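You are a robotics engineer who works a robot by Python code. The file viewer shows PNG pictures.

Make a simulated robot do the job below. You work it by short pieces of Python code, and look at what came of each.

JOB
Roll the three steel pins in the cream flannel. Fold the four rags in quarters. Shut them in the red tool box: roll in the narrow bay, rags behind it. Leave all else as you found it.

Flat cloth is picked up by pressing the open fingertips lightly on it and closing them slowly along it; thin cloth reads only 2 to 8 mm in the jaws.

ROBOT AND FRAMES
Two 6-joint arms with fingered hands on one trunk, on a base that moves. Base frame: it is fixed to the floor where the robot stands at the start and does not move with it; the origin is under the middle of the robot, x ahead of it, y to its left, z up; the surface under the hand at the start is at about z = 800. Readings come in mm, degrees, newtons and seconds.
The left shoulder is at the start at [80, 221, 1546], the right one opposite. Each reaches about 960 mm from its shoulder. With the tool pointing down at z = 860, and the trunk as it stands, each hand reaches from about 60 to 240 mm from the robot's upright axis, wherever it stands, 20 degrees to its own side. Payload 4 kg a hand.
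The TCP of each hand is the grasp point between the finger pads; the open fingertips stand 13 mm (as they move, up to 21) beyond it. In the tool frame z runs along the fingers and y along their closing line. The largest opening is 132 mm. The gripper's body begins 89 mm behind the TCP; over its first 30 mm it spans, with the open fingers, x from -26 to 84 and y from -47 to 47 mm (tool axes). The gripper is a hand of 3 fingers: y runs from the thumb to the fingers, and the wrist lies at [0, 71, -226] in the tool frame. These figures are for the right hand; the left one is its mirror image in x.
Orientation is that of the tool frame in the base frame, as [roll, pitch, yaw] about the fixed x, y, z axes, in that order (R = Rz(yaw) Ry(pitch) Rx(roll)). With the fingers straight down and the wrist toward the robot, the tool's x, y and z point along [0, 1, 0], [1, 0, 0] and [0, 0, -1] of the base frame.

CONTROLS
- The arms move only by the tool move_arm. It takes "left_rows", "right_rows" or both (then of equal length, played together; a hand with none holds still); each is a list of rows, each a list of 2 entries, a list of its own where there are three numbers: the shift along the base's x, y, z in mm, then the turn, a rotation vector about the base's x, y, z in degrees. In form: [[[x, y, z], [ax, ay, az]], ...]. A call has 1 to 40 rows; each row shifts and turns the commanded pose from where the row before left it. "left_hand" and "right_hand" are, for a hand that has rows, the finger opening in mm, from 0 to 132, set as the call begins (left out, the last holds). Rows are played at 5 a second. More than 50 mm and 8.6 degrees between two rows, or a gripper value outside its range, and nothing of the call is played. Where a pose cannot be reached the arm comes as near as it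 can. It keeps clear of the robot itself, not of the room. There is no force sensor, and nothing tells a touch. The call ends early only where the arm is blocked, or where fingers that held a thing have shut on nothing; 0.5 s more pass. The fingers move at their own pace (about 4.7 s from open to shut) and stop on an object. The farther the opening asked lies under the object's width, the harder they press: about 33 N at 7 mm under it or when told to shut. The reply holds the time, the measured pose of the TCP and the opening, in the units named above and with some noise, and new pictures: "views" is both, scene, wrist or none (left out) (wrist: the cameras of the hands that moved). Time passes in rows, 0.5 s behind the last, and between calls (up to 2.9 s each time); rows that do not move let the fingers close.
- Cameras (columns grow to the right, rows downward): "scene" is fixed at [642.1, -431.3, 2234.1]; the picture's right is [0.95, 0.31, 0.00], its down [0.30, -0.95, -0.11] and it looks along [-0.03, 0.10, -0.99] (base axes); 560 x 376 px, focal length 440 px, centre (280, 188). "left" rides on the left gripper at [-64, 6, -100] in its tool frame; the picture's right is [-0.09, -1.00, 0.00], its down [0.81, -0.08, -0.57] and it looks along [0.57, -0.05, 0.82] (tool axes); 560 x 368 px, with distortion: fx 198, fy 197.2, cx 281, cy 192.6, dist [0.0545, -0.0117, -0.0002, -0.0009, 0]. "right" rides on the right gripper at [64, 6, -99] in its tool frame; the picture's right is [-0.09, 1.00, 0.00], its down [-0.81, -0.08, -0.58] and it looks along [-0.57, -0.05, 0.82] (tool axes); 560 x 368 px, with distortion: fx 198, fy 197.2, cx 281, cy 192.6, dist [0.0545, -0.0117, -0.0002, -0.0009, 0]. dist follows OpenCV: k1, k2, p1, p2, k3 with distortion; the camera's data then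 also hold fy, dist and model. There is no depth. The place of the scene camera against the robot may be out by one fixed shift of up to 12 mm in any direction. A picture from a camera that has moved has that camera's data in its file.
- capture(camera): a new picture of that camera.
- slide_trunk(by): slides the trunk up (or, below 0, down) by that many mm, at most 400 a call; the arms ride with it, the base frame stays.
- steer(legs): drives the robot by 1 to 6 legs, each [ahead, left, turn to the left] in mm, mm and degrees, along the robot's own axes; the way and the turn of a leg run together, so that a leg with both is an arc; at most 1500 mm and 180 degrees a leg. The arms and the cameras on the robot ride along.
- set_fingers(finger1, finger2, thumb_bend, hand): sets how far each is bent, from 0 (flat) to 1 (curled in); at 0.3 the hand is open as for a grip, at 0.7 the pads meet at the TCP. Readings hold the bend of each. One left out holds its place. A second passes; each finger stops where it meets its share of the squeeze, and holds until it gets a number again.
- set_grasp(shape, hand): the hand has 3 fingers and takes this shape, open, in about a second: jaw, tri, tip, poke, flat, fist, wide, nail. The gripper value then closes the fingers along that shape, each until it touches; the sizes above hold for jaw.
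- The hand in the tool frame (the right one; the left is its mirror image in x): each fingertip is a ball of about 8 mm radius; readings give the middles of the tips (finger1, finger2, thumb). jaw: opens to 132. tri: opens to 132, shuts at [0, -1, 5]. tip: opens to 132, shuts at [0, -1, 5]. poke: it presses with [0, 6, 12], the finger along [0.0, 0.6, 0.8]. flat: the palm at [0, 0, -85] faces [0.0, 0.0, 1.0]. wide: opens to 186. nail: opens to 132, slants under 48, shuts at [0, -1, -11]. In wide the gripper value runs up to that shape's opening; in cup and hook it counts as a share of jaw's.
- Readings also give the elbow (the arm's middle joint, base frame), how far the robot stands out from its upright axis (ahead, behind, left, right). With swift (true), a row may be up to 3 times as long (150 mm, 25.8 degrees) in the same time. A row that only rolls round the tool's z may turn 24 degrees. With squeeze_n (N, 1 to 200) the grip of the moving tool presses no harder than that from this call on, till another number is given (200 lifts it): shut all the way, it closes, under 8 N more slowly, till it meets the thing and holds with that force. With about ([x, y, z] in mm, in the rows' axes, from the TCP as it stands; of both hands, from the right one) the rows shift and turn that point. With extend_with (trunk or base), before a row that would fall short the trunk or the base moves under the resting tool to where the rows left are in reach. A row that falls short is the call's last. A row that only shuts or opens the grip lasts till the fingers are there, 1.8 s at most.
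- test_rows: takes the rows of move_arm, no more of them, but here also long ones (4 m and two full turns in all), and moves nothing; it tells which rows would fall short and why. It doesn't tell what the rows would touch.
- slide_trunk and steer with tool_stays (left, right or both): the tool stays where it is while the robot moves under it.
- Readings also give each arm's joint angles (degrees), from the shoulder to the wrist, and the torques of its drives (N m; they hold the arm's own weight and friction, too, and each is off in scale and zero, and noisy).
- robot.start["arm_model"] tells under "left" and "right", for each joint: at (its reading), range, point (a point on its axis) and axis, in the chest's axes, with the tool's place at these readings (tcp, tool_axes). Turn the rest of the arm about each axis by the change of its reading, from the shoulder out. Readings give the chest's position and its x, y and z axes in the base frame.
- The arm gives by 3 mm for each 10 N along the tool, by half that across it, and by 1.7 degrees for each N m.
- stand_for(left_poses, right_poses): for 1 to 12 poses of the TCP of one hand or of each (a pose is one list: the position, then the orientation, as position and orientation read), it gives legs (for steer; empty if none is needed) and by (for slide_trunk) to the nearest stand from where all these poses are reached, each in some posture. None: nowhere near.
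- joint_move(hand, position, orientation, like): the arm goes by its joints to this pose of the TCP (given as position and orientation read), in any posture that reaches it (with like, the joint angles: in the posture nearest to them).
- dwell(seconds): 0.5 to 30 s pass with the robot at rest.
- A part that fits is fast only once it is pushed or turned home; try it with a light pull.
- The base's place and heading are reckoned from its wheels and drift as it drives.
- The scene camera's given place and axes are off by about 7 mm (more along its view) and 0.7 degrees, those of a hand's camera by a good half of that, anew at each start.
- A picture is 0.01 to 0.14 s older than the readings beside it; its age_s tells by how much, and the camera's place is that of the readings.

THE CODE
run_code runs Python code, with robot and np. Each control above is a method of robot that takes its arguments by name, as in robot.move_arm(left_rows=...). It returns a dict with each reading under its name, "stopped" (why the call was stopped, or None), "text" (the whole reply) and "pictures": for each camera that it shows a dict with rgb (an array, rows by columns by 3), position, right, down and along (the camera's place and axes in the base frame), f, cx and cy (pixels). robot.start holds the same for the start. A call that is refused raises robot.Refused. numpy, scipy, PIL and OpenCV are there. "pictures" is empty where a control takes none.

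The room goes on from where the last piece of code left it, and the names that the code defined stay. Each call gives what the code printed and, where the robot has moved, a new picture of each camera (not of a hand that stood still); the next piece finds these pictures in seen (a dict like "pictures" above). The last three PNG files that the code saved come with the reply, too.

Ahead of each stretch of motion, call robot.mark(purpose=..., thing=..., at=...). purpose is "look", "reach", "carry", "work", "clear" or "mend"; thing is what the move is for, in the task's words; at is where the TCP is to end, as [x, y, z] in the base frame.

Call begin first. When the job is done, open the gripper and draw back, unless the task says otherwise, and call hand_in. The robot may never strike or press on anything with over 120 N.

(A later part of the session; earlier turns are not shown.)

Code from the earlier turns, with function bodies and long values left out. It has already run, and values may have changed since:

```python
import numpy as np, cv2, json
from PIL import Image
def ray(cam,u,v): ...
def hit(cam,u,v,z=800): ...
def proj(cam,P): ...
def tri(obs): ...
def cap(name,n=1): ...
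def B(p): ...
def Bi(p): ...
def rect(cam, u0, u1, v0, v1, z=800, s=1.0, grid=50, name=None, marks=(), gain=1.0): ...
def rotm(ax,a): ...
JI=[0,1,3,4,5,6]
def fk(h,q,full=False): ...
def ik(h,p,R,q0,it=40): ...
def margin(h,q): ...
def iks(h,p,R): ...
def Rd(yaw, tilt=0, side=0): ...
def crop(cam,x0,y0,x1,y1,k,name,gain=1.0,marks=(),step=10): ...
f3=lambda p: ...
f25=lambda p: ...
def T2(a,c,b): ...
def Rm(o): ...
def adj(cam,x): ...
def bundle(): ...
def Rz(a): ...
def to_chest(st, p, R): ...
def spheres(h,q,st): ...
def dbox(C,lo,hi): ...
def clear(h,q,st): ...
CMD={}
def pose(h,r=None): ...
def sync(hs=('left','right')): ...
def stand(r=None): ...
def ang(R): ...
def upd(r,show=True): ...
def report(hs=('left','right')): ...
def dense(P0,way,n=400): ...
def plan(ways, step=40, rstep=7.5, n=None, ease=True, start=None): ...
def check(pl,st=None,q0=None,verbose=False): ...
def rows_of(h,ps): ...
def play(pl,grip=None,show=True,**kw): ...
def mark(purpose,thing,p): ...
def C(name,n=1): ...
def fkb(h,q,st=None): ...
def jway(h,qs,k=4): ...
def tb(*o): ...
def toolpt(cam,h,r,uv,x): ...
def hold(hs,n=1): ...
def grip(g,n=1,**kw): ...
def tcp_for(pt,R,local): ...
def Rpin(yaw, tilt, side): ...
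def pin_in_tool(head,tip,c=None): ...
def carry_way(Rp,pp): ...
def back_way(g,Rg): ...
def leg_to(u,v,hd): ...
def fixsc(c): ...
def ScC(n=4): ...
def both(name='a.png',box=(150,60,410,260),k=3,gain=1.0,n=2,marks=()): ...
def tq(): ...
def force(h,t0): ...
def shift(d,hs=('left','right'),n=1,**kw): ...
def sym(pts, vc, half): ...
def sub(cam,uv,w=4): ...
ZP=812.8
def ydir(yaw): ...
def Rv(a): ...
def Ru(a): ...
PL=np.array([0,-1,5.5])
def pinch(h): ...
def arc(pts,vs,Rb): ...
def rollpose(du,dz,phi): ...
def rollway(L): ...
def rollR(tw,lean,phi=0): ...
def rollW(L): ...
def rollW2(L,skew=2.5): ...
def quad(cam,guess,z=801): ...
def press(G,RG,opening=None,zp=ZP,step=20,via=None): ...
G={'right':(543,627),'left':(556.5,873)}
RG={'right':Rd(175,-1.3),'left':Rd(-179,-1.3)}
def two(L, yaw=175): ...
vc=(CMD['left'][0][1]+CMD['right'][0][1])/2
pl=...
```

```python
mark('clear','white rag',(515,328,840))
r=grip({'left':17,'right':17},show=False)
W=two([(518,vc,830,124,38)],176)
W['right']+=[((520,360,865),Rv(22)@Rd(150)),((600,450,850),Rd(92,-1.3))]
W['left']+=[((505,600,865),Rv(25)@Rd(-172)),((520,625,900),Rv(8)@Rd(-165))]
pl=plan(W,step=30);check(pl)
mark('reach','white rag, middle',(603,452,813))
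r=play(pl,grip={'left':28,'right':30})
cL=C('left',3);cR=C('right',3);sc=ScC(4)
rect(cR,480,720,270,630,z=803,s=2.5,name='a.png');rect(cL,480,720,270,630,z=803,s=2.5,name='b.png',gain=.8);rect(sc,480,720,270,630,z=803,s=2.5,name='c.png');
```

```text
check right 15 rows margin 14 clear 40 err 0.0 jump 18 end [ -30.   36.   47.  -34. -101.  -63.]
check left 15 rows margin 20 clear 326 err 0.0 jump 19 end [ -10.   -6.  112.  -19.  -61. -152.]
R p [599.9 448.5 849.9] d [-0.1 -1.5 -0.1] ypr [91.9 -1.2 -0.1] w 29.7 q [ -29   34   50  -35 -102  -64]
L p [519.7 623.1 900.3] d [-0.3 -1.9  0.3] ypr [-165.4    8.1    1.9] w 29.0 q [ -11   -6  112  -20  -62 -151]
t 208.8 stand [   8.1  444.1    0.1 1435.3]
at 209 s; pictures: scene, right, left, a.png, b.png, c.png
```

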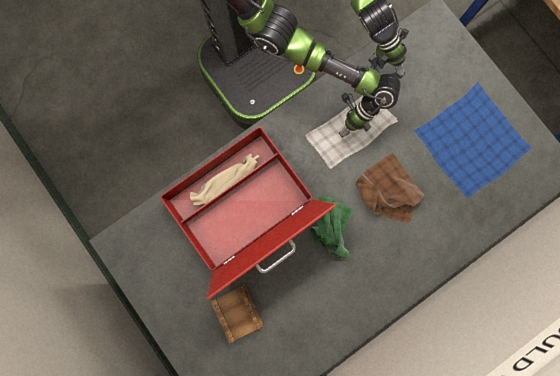

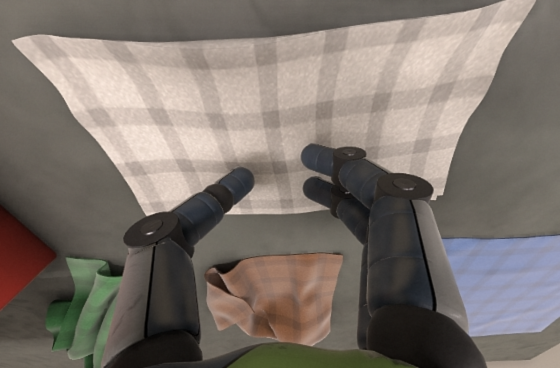

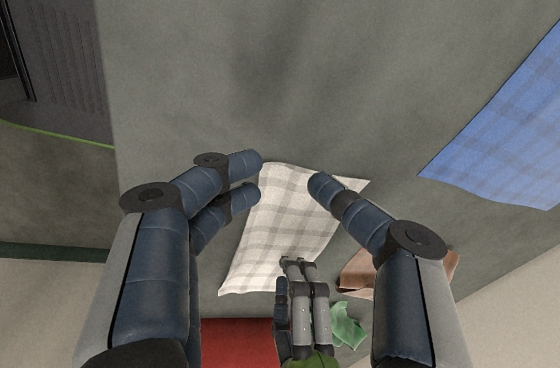

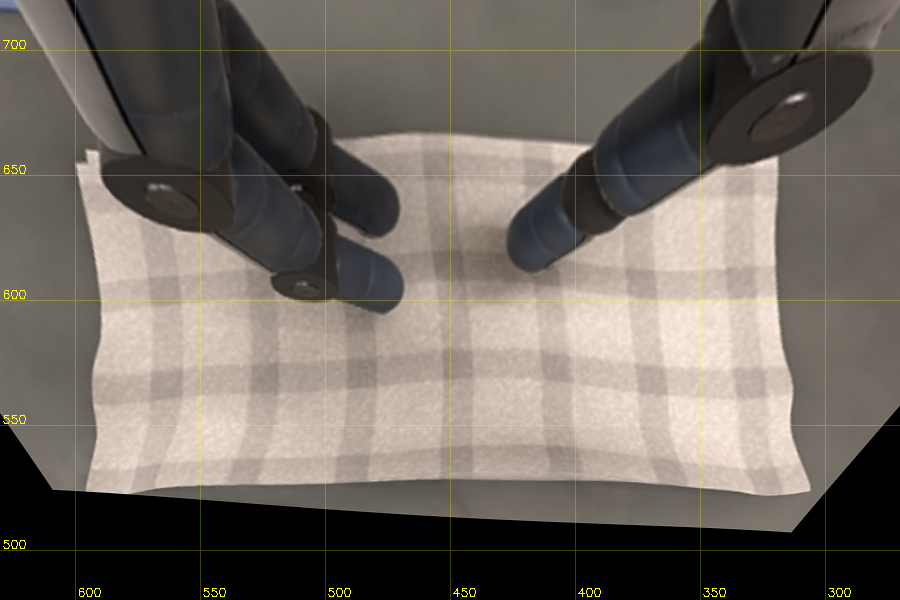

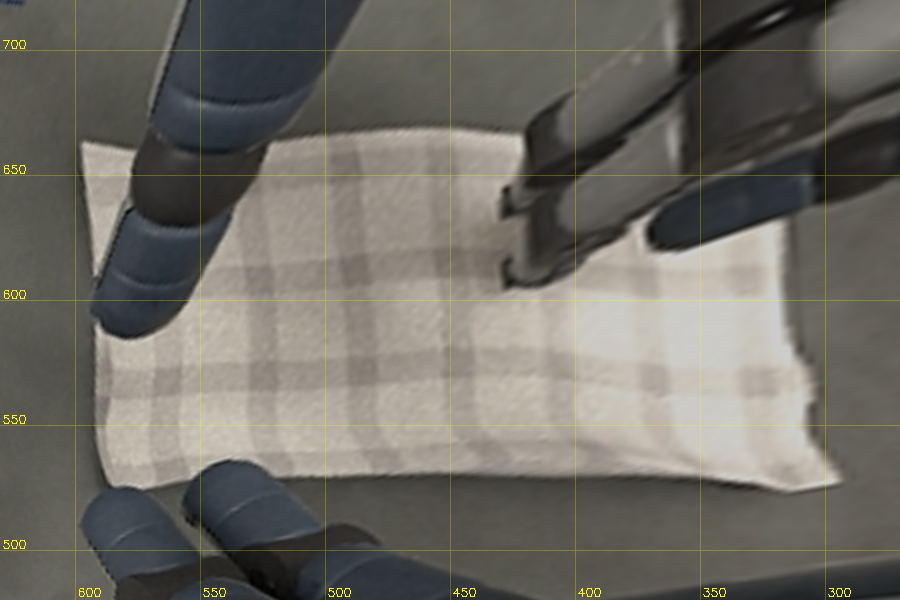

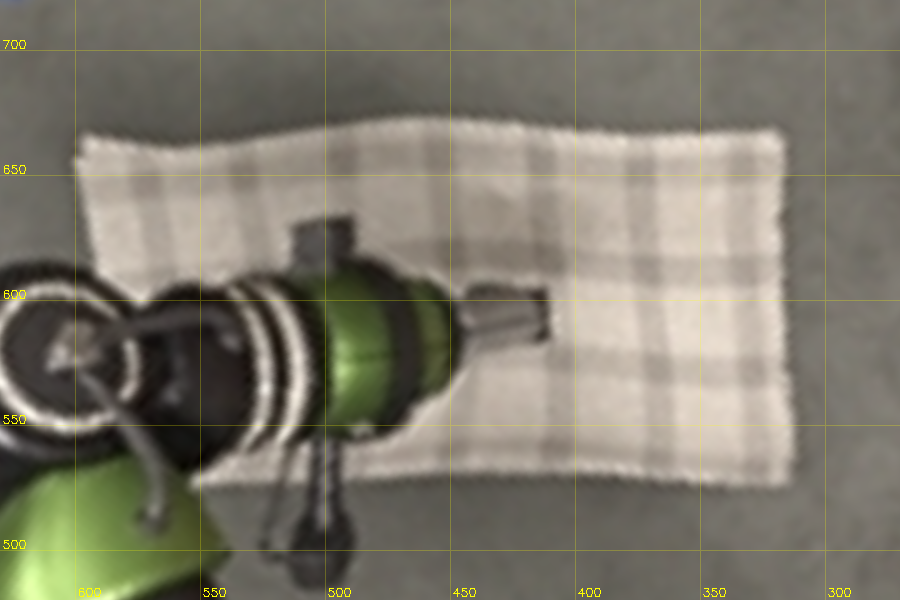

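```python
report()
```

```text
L p [519.7 623.1 900.3] d [-0.3 -1.9  0.3] ypr [-165.4    8.1    1.9] w 29.0 q [ -11   -6  112  -20  -62 -151]
R p [599.9 448.5 849.9] d [-0.1 -1.5 -0.1] ypr [91.9 -1.2 -0.1] w 29.7 q [ -29   34   50  -35 -102  -64]
t 208.8 stand [   8.1  444.1    0.1 1435.3]
at 209 s; pictures: none, as the robot has not moved
```

```python
sc=ScC(4)
rect(sc,350,1100,-300,1000,800,1.0,name='a.png')
both('b.png',(100,30,460,330),2)
print(PL,ZP,JI)
```

```text
[ 0.  -1.   5.5] 812.8 [0, 1, 3, 4, 5, 6]
at 209 s; pictures: a.png, b.png
```

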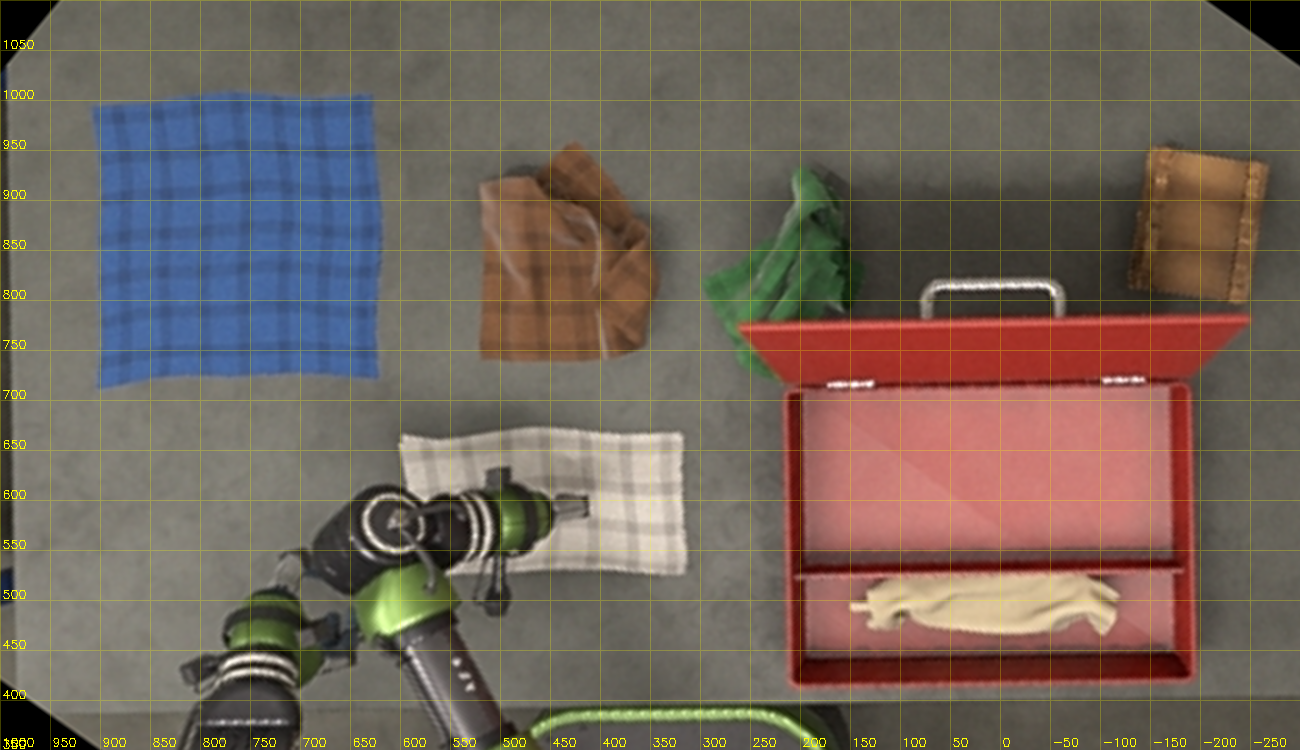

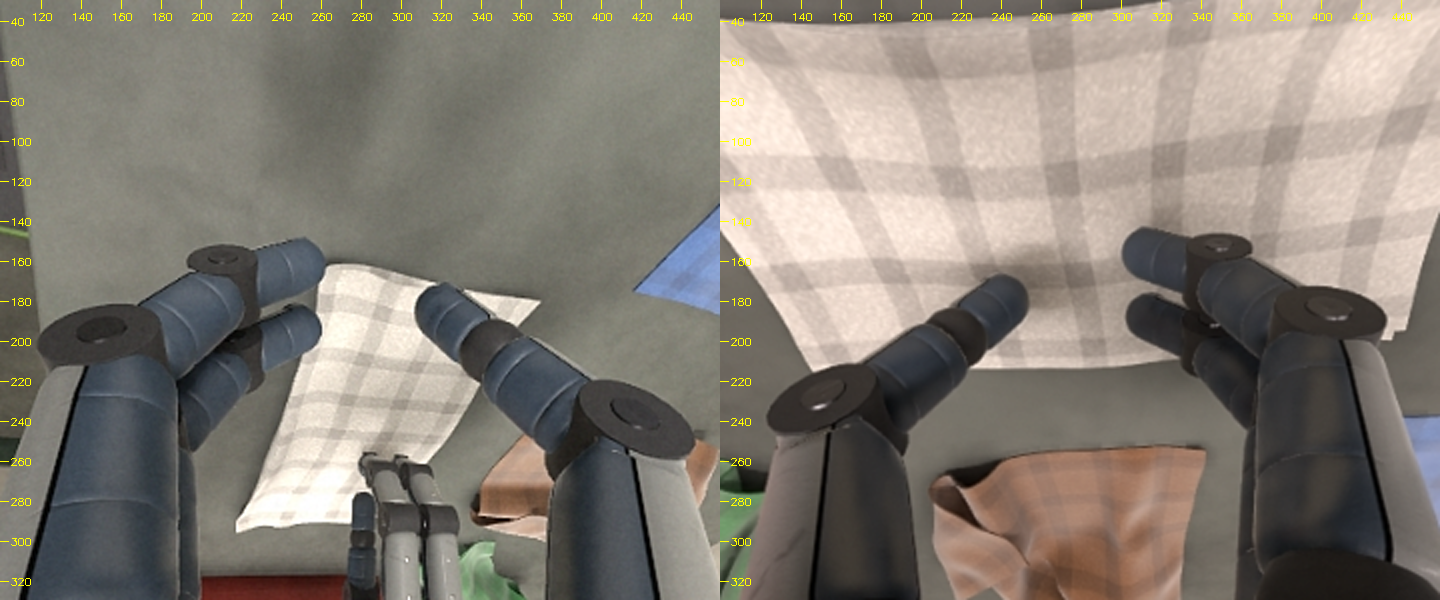

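```python
G={'right':np.array([598,454.0,813.])};RG={'right':Rd(91)}
mark('reach','white rag, middle',G['right'])
press(G,RG,None,zp=813.0,step=16)
grip({'right':0},4,squeeze_n=20)
mark('work','white rag, second fold',(600,440,900))
pl=plan({'right':[(np.array([598,452,850.]),Rd(91)),(np.array([600,445,900.]),Rd(92))]},step=22)
check(pl);play(pl)
both('b.png',(100,30,460,330),2)
rect(ScC(3),400,800,200,700,800,2.0,name='a.png');
```

```text
check right 6 rows margin 14 clear 195 err 0.0 jump 6 end [-31.  42.  30. -34. -94. -56.]
R p [598.1 452.8 815.3] d [ 0.1 -1.2  2.3] ypr [91.2  0.1 -0.2] w 30.4 q [-30  39  36 -34 -96 -58]
t 210.4 stand [   8.1  444.1    0.1 1435.4]
R p [599.  452.3 815. ] d [ 1.  -1.7  2. ] ypr [91.1  0.2 -0.3] w 0.0 q [-30  39  36 -35 -96 -58]
t 213.3 stand [   8.1  444.     0.1 1435.3]
check right 6 rows margin 5 clear 196 err 0.0 jump 7 end [ -30.   35.   58.  -37. -110.  -69.]
R p [599.8 442.8 899.5] d [-0.2 -2.2 -0.5] ypr [92.1  0.1 -0.2] w 0.0 q [ -29   33   61  -38 -110  -70]
t 215.0 stand [   8.1  444.1    0.1 1435.3]
at 215 s; pictures: scene, right, b.png, a.png
```

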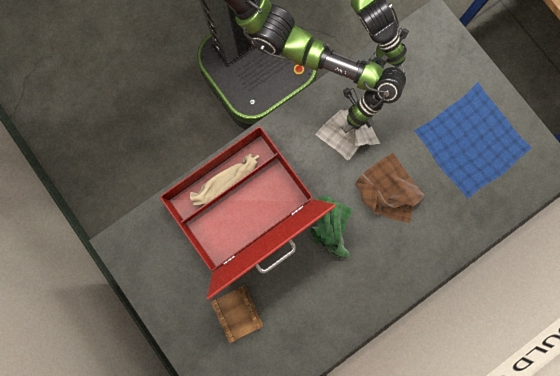

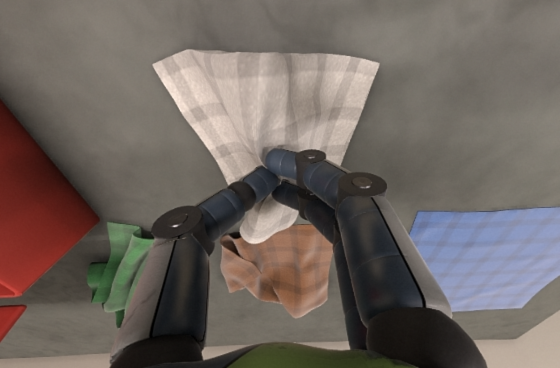

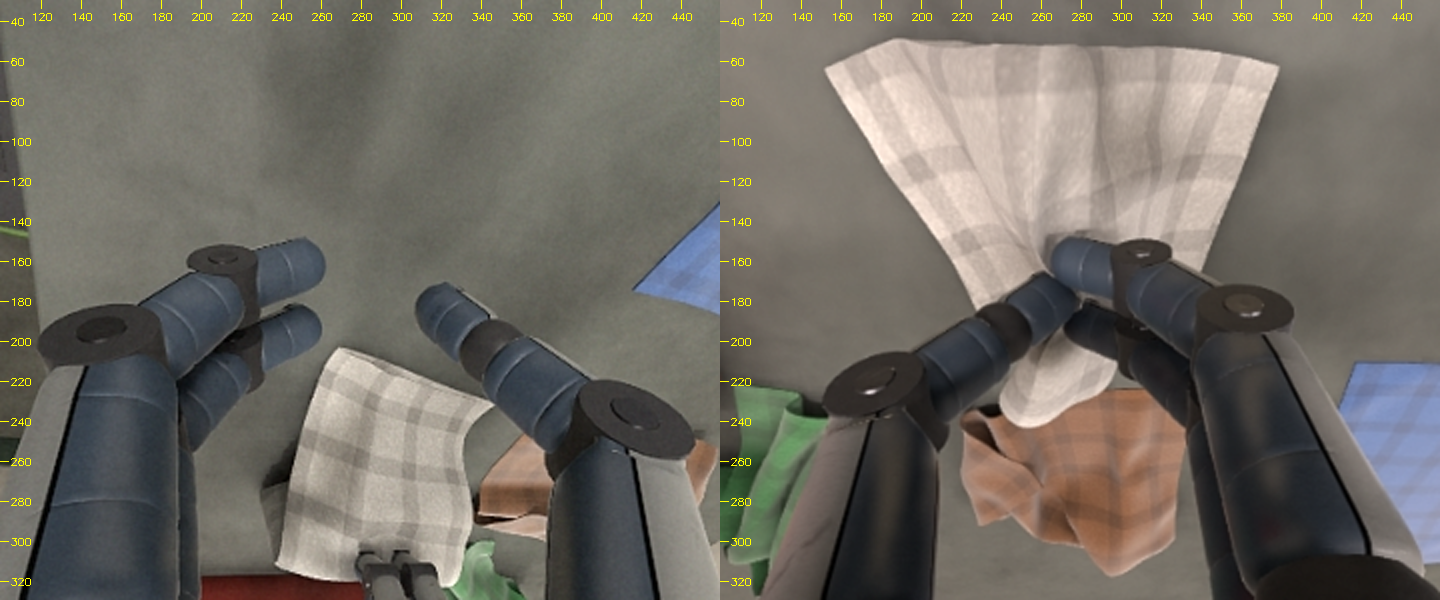

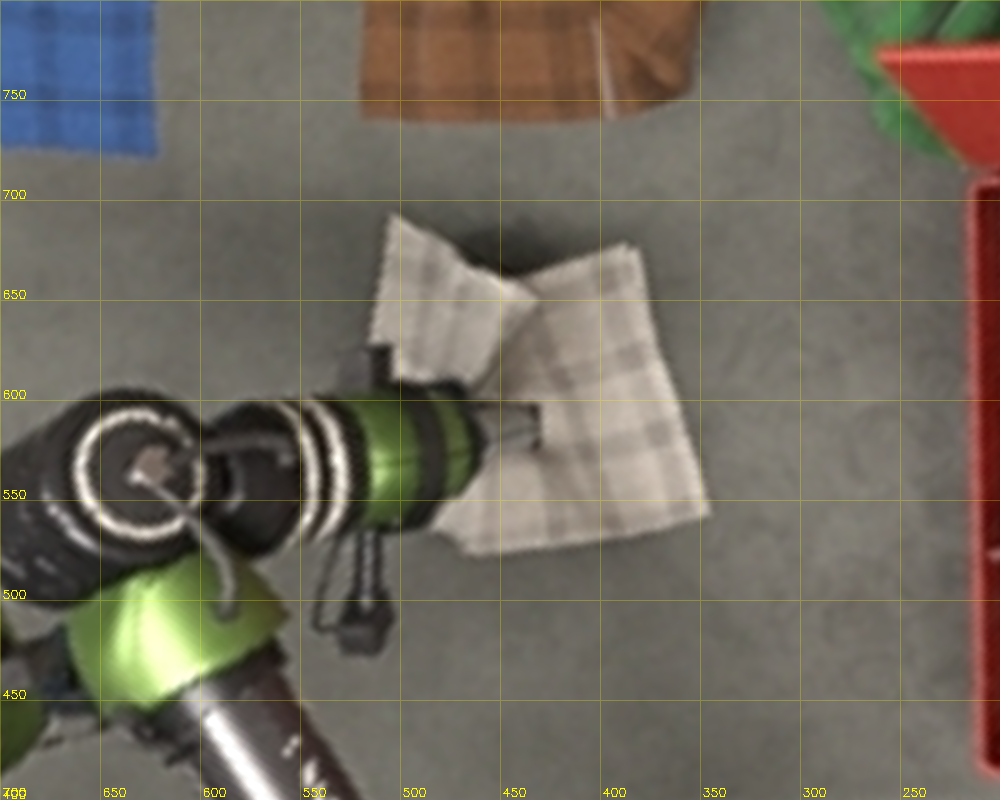

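```python
cr=C('right',3);cl=C('left',3)
for p in [(152,62),(187,49),(230,51),(280,52),(330,52),(378,62)]:
    print(p,hit(cr,*p,802))
a=crop(cr,140,30,400,270,4,None,1.0,step=20);b=crop(cl,210,190,370,340,6,None,1.2,step=20)
Image.fromarray(a).save('a.png');Image.fromarray(b).save('b.png')
```

```text
(152, 62) [636.7 -50.3 802. ]
(187, 49) [649.8 -20.9 802. ]
(230, 51) [672.3   4.5 802. ]
(280, 52) [698.7  34.9 802. ]
(330, 52) [725.1  65.6 802. ]
(378, 62) [756.9  91.9 802. ]
at 215 s; pictures: a.png, b.png
```

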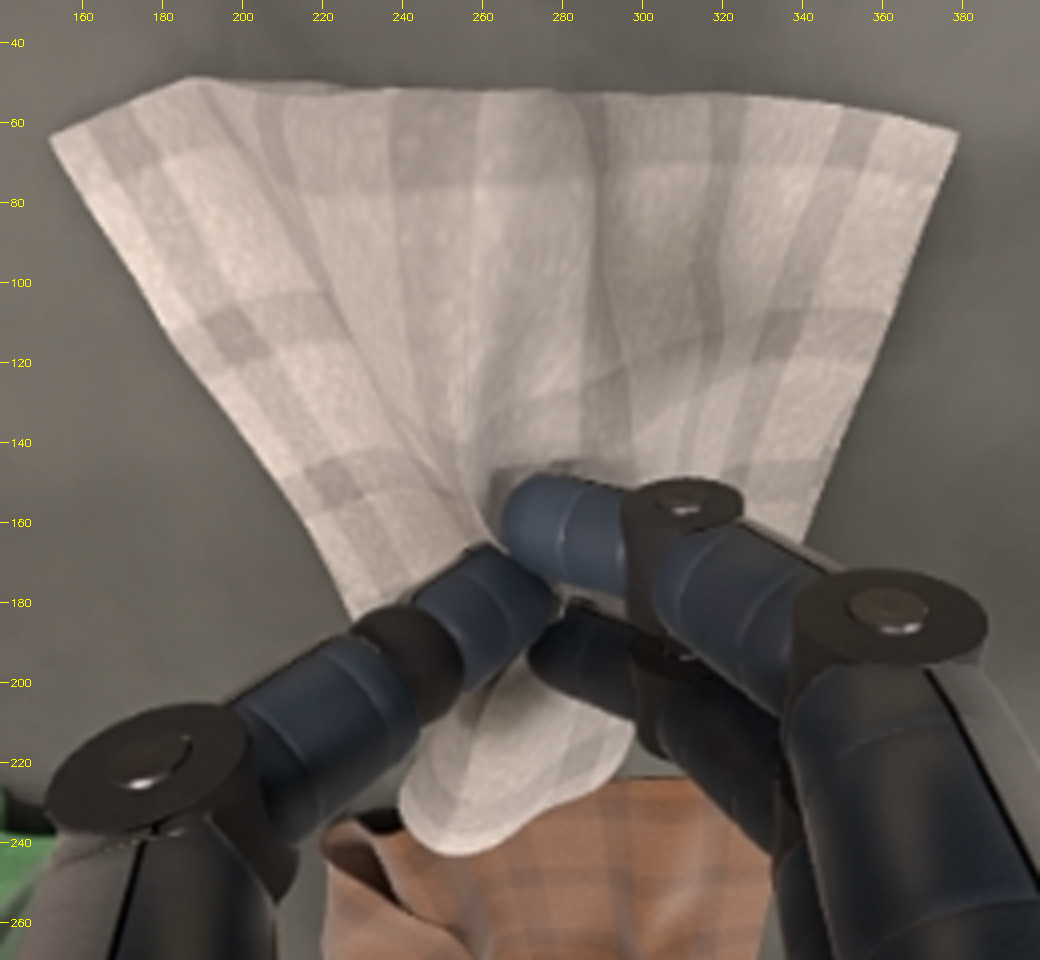

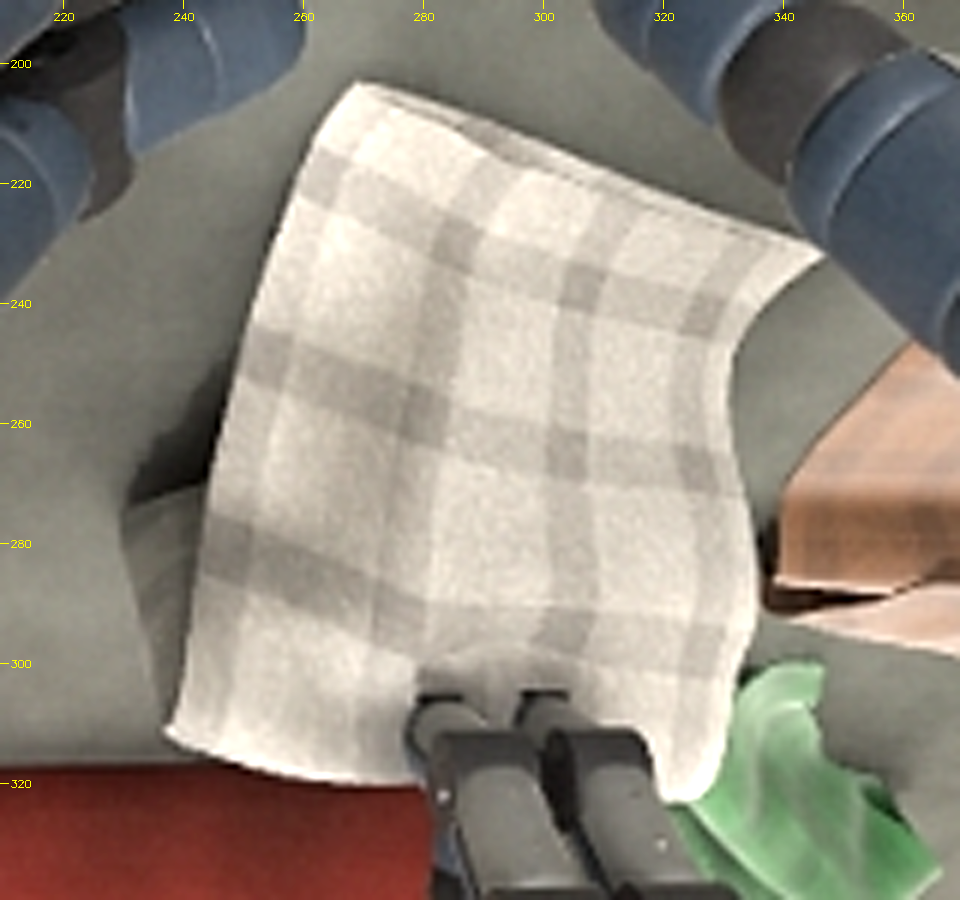

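```python
for p in [(187,49),(210,50),(230,51),(260,52),(280,52)]:
    print(p,tb((cl,237,311),(cr,*p)))
print('far',tb((cl,326,322),(cr,252,243)))
print('corner',tb((cl,269,203),(cr,378,62)))
print(Bi(hit(cl,346,232,802)),Bi(hit(cr,152,62,802)))
for p in [(320,323),(330,315),(335,295)]:
    for q in [(240,230),(252,243),(275,232),(297,216)]:
        print(p,q,tb((cl,*p),(cr,*q)))
```

```text
(187, 49) (array([536.5, 404.7, 877.5]), [4.5, 4.5])
(210, 50) (array([535.7, 416.7, 882.1]), [2.8, 2.8])
(230, 51) (array([535.1, 426.5, 886. ]), [1.4, 1.4])
(260, 52) (array([534.2, 440.5, 891.7]), [0.6, 0.6])
(280, 52) (array([533.6, 449.2, 895.4]), [1.8, 1.8])
far (array([659.5, 419.4, 895.2]), [0.6, 0.6])
corner (array([549.4, 530.2, 801.9]), [1.2, 1.2])
[687.5 501.5 802. ] [538.1 344.  802. ]
(320, 323) (240, 230) (array([652.3, 411. , 891.4]), [3.7, 3.7])
(320, 323) (252, 243) (array([651.1, 420.6, 898.7]), [2.3, 2.3])
(320, 323) (275, 232) (array([637.3, 439.8, 904.4]), [0.1, 0.1])
(320, 323) (297, 216) (array([624. , 456. , 908.4]), [3.4, 3.4])
(330, 315) (240, 230) (array([672.2, 406.3, 877.3]), [7.7, 7.7])
(330, 315) (252, 243) (array([671.1, 416.6, 885.3]), [0.7, 0.7])
(330, 315) (275, 232) (array([653.4, 439. , 893.2]), [2.9, 2.9])
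(330, 315) (297, 216) (array([636.9, 457.5, 898.9]), [6.6, 6.6])
(335, 295) (240, 230) (array([704.9, 394. , 842.5]), [5.6, 5.6])
(335, 295) (252, 243) (array([701.1, 408.2, 854.8]), [3.0, 3.0])
(335, 295) (275, 232) (array([676.9, 436. , 867.2]), [0.1, 0.1])
(335, 295) (297, 216) (array([655.2, 458.3, 876.2]), [4.8, 4.8])
at 215 s; pictures: none, as the robot has not moved
```

```python
def onew(L,h='right'):
    # rows u,v,z(pinch),yaw,tilt[,side]
    W=[]
    for l in L:
        R=Rd(l[3],l[4],l[5] if len(l)>5 else 0);W.append((tcp_for(l[:3],R,PL),R))
    return {h:W}
car=[(606,425,960,93,-6),(616,350,1035,93,-14),(624,240,1052,92,-16),(626,165,1035,90,-16),(626,155,975,90,-14)]
lay=[(626,158,945,90,-14),(626,125,916,90,-18),(626,88,884,90,-24),(626,52,848,90,-31),(626,30,824,90,-36)]
pl=plan(onew(car+lay),step=40)
check(pl,verbose=True);
```

```text
[601.4 442.2 917.3] [92.3 -1.5  0. ] [ -29.   34.   62.  -36. -111.  -72.] 0 205
   [604.4 432.  950.7] [92.9 -4.6  0. ] [ -27.   33.   70.  -35. -115.  -78.] 0 203
   [608.1 414.1 985. ] [93. -8.  0.] [ -24.   32.   78.  -34. -115.  -83.] 18 182
   [ 611.6  389.2 1014.8] [ 93.  -11.1   0. ] [ -20.   32.   83.  -32. -115.  -88.] 35 156
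   [ 615.2  357.8 1037.4] [ 93.  -13.6   0. ] [ -16.   32.   88.  -31. -115.  -93.] 46 129
   [ 618.7  320.5 1048.1] [ 92.9 -14.9  -0. ] [ -12.   32.   90.  -30. -115.  -97.] 47 105
   [ 621.7  282.2 1054.7] [ 92.5 -15.7  -0. ] [  -7.   32.   91.  -29. -115. -101.] 44 92
   [ 623.9  243.4 1057.5] [ 92.1 -16.   -0. ] [  -3.   32.   92.  -28. -115. -104.] 37 82
   [ 625.1  204.6 1054.4] [ 91.2 -16.    0. ] [   1.   31.   91.  -28. -115. -107.] 26 83
   [ 626.   167.4 1043.3] [ 90. -16.   0.] [   5.   31.   90.  -27. -115. -108.] 8 89
   [ 626.   156.3 1006.8] [ 90.  -14.6   0. ] [   6.   29.   87.  -27. -111. -107.] 0 86
   [626.  155.7 967.9] [ 90. -14.   0.] [   6.   27.   83.  -27. -106. -104.] 0 64
   [626.  144.3 934.7] [ 90.  -15.5   0. ] [   7.   26.   79.  -25. -101. -103.] 0 31
   [626.  112.8 911.9] [ 90.  -19.7   0. ] [  13.   27.   73.  -20.  -96. -105.] 0 8
   [626.   83.3 886.3] [ 90.  -24.6   0. ] [  17.   30.   65.  -15.  -90. -108.] 0 -18
   [626.   55.6 858.9] [ 90.  -29.9   0. ] [  22.   34.   53.   -9.  -83. -111.] 0 -26
   [626.   35.4 837.7] [ 90.  -34.2   0. ] [  25.   39.   39.   -5.  -76. -114.] 0 -26
   [626.   27.6 829. ] [ 90. -36.   0.] [  27.   43.   30.   -4.  -71. -115.] 0 -28
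check right 18 rows margin 0 clear -28 err 47.1 jump 14 end [  27.   43.   30.   -4.  -71. -115.]
at 215 s; pictures: none, as the robot has not moved
```

```python
car=[(606,425,960,93,-6,-6),(616,350,1035,93,-14,-13),(624,240,1052,92,-16,-12),(626,165,1035,90,-16,-6),(626,155,975,90,-14,0)]
pl=plan(onew(car+lay),step=40)
check(pl,verbose=True);
```

```text
[601.3 442.2 917.3] [92.3 -1.5 -1.6] [ -29.   33.   64.  -37. -111.  -72.] 0 205
   [604.  431.9 950.7] [92.8 -4.6 -4.6] [ -28.   30.   75.  -37. -113.  -76.] 0 206
   [607.4 414.  985. ] [93.1 -8.  -7.9] [ -25.   27.   85.  -36. -114.  -80.] 0 195
   [ 610.6  389.  1014.7] [ 93.2 -11.1 -10.9] [ -22.   25.   94.  -34. -114.  -84.] 0 178
   [ 614.   357.7 1037.3] [ 93.  -13.7 -12.9] [ -17.   24.   99.  -32. -115.  -88.] 0 160
   [ 617.4  320.4 1048. ] [ 92.8 -14.8 -12.9] [ -13.   24.  102.  -30. -114.  -93.] 0 139
   [ 620.4  282.1 1054.5] [ 92.5 -15.6 -12.6] [  -8.   24.  103.  -28. -114.  -96.] 0 121
   [ 622.7  243.3 1057.4] [ 92.  -16.  -12.1] [  -3.   24.  103.  -26. -113. -100.] 0 106
   [ 624.1  204.5 1054.3] [ 91.2 -16.1 -10.4] [   2.   25.  101.  -26. -113. -103.] 0 100
   [ 625.3  167.4 1043.2] [ 90.1 -16.   -6.7] [   6.   27.   96.  -25. -112. -106.] 0 96
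   [ 625.9  156.3 1006.7] [ 90.  -14.6  -1.5] [   6.   28.   88.  -27. -110. -106.] 0 87
   [626.  155.7 967.8] [ 90. -14.   0.] [   6.   27.   83.  -27. -106. -104.] 0 64
   [626.  144.3 934.7] [ 90.  -15.5  -0. ] [   7.   26.   79.  -25. -101. -103.] 0 31
   [626.  112.8 911.8] [ 90.  -19.7   0. ] [  13.   27.   73.  -20.  -96. -105.] 0 8
   [626.   83.3 886.3] [ 90.  -24.6   0. ] [  17.   30.   65.  -15.  -90. -108.] 0 -18
   [626.   55.5 858.9] [ 90.  -29.9   0. ] [  22.   34.   53.   -9.  -83. -111.] 0 -26
   [626.   35.4 837.7] [ 90.  -34.2   0. ] [  25.   39.   39.   -5.  -76. -114.] 0 -26
   [626.   27.6 829. ] [ 90. -36.   0.] [  27.   43.   30.   -4.  -71. -115.] 0 -28
check right 18 rows margin 0 clear -28 err 0.0 jump 14 end [  27.   43.   30.   -4.  -71. -115.]
at 215 s; pictures: none, as the robot has not moved
```

```python
car=[(606,425,960,93,-6,-7),(616,350,1035,93,-14,-14),(624,240,1052,92,-16,-13),(626,160,1040,90,-16,-7),(626,145,968,90,-14,0)]
mark('carry','white rag, to the wide bay',(626,145,968))
pl=plan(onew(car),step=32)
check(pl);play(pl)
cr=C('right',3);cl=C('left',3);sc=ScC(3)
crop(cr,100,0,460,300,3,'a.png',1.0,step=20);crop(cl,200,230,400,368,5,'b.png',1.2,step=20)
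rect(sc,400,800,-200,300,800,2.0,name='c.png');
```

```text
check right 16 rows margin 1 clear 70 err 0.0 jump 10 end [   7.   28.   83.  -27. -106. -105.]
R p [625.6 141.8 973.3] d [-0.4 -2.9 -0.3] ypr [ 90.  -13.7  -0.1] w 0.0 q [   8   27   85  -27 -106 -106]
t 218.8 stand [   8.1  444.     0.1 1435.3]
at 220 s; pictures: scene, right, a.png, b.png, c.png
```

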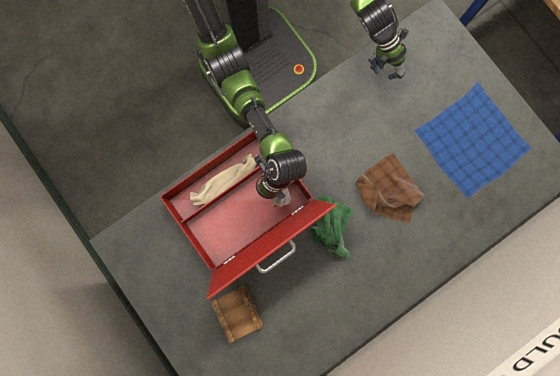

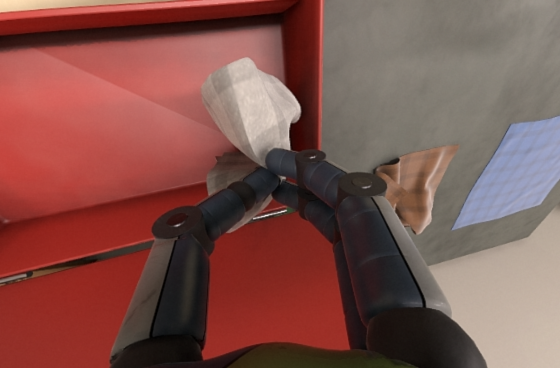

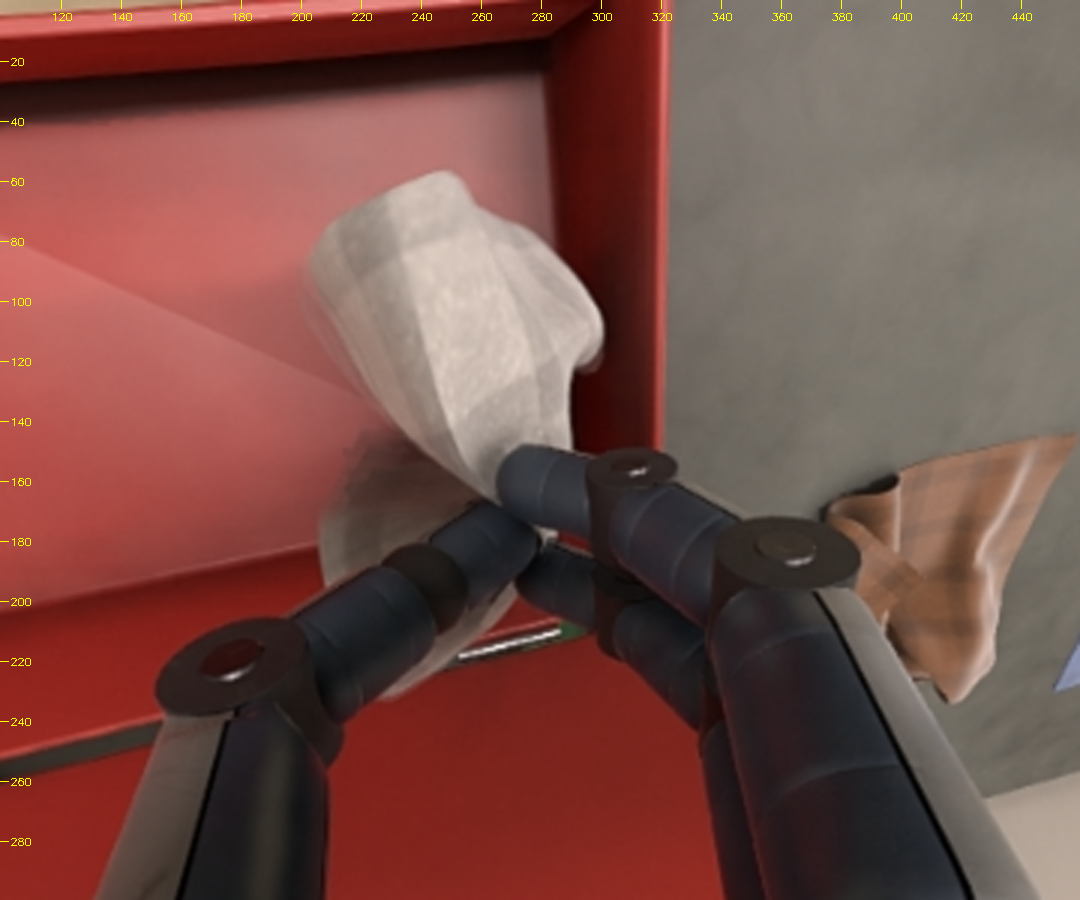

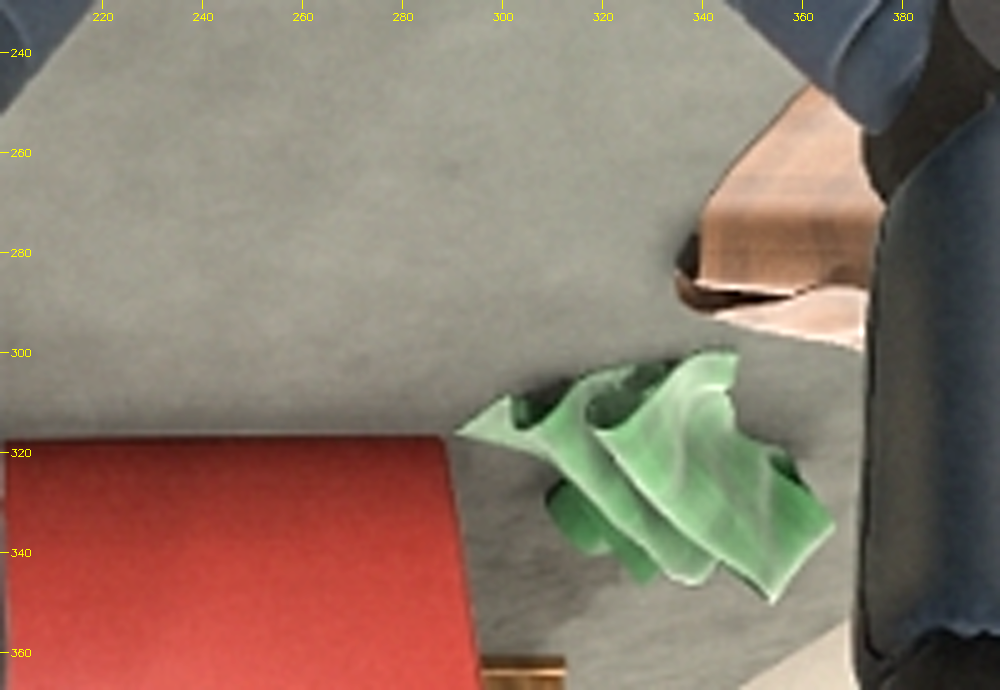

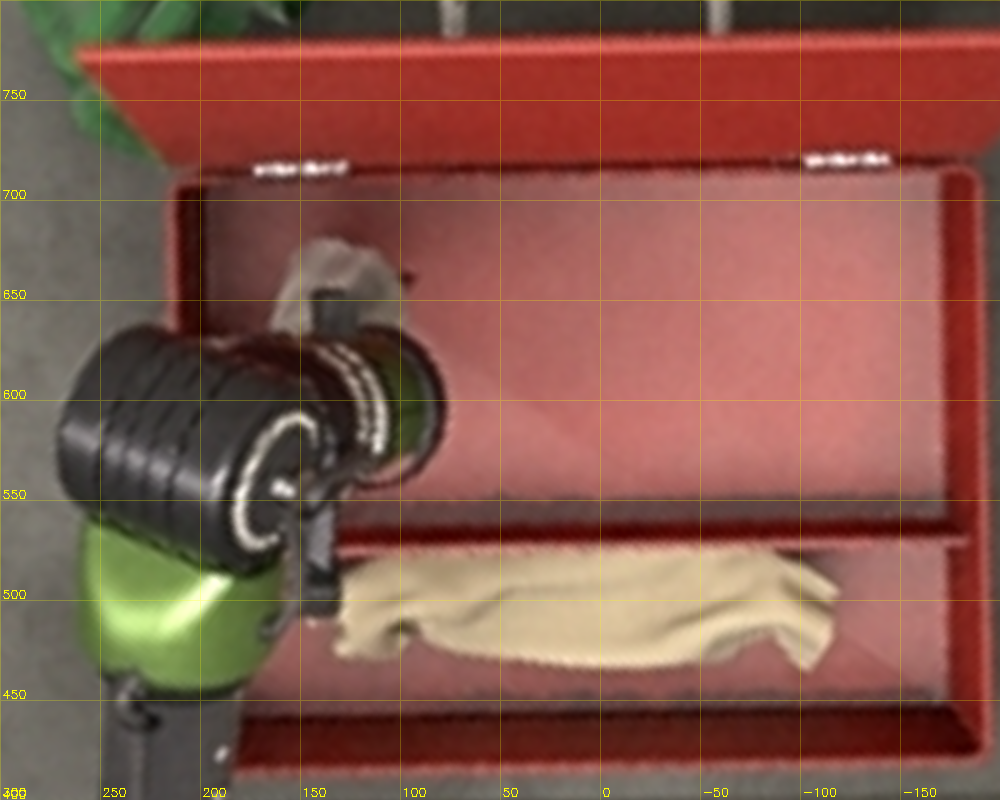

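```python
lay=[(626,132,944,90,-15),(626,104,914,90,-18),(626,72,882,90,-23),(626,40,848,90,-28),(626,16,824,90,-31)]
pl=plan(onew(lay),step=16)
check(pl)
mark('carry','white rag, into the wide bay',pl['right'][-1][0])
play(pl)
cr=C('right',3);sc=ScC(3)
crop(cr,120,0,560,330,2,'a.png',1.0,step=20)
rect(sc,400,800,-200,300,800,2.0,name='c.png');
```

```text
check right 14 rows margin 10 clear -28 err 0.0 jump 7 end [  26.   41.   35.   -9.  -72. -114.]
R p [626.1  11.7 828.9] d [ 0.1 -2.3 -0.3] ypr [ 90.2 -30.9  -0.2] w 0.0 q [  27   40   36   -8  -73 -115]
t 223.8 stand [   8.1  444.1    0.1 1435.3]
at 224 s; pictures: scene, right, a.png, c.png
```

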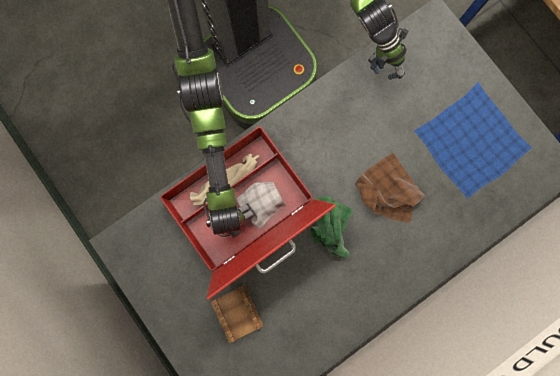

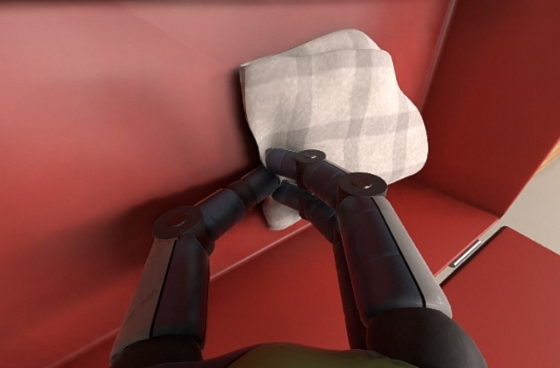

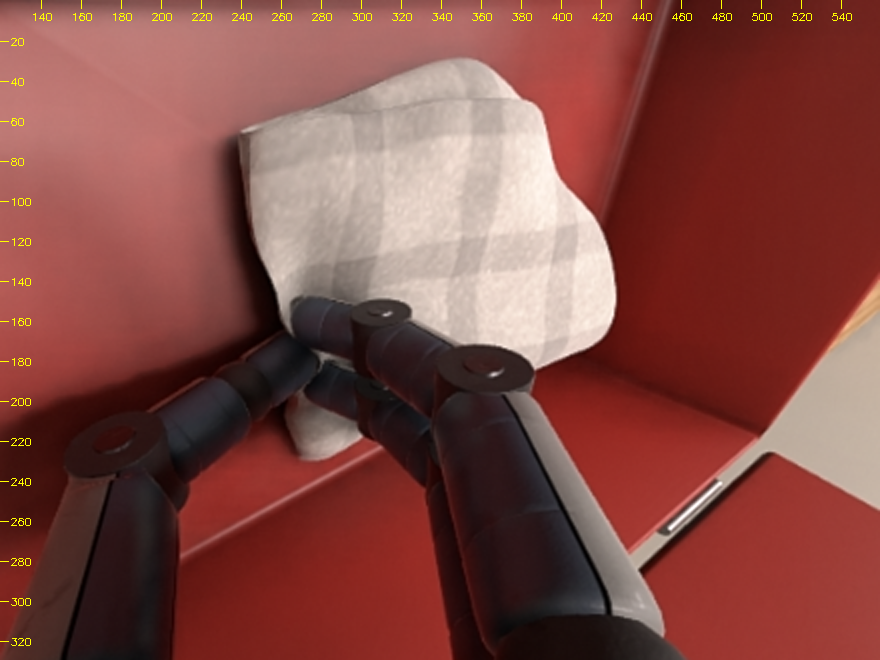

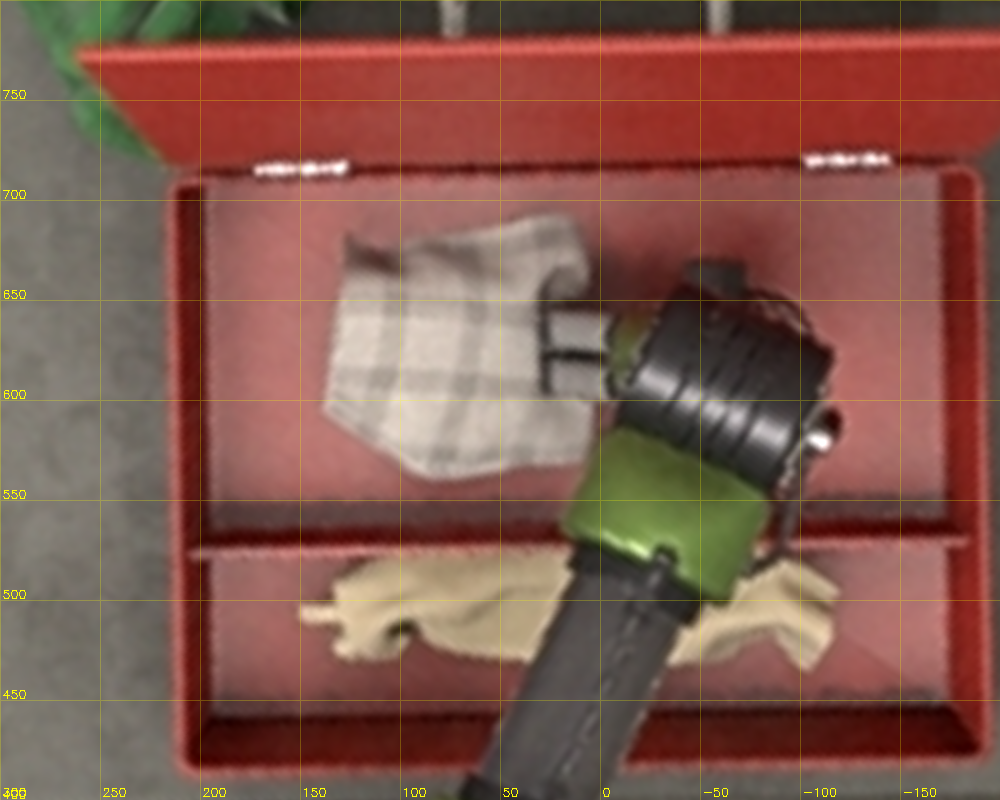

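```python
cr=C('right',8);sc=ScC(10)
crop(cr,230,15,440,200,5,'a.png',1.0,step=20)
rect(sc,540,720,-20,170,808,5.0,name='c.png',gain=1.2,grid=20);
rect(cr,540,720,-20,170,812,5.0,name='b.png',gain=1.0,grid=20);
```

```text
at 224 s; pictures: a.png, c.png, b.png
```

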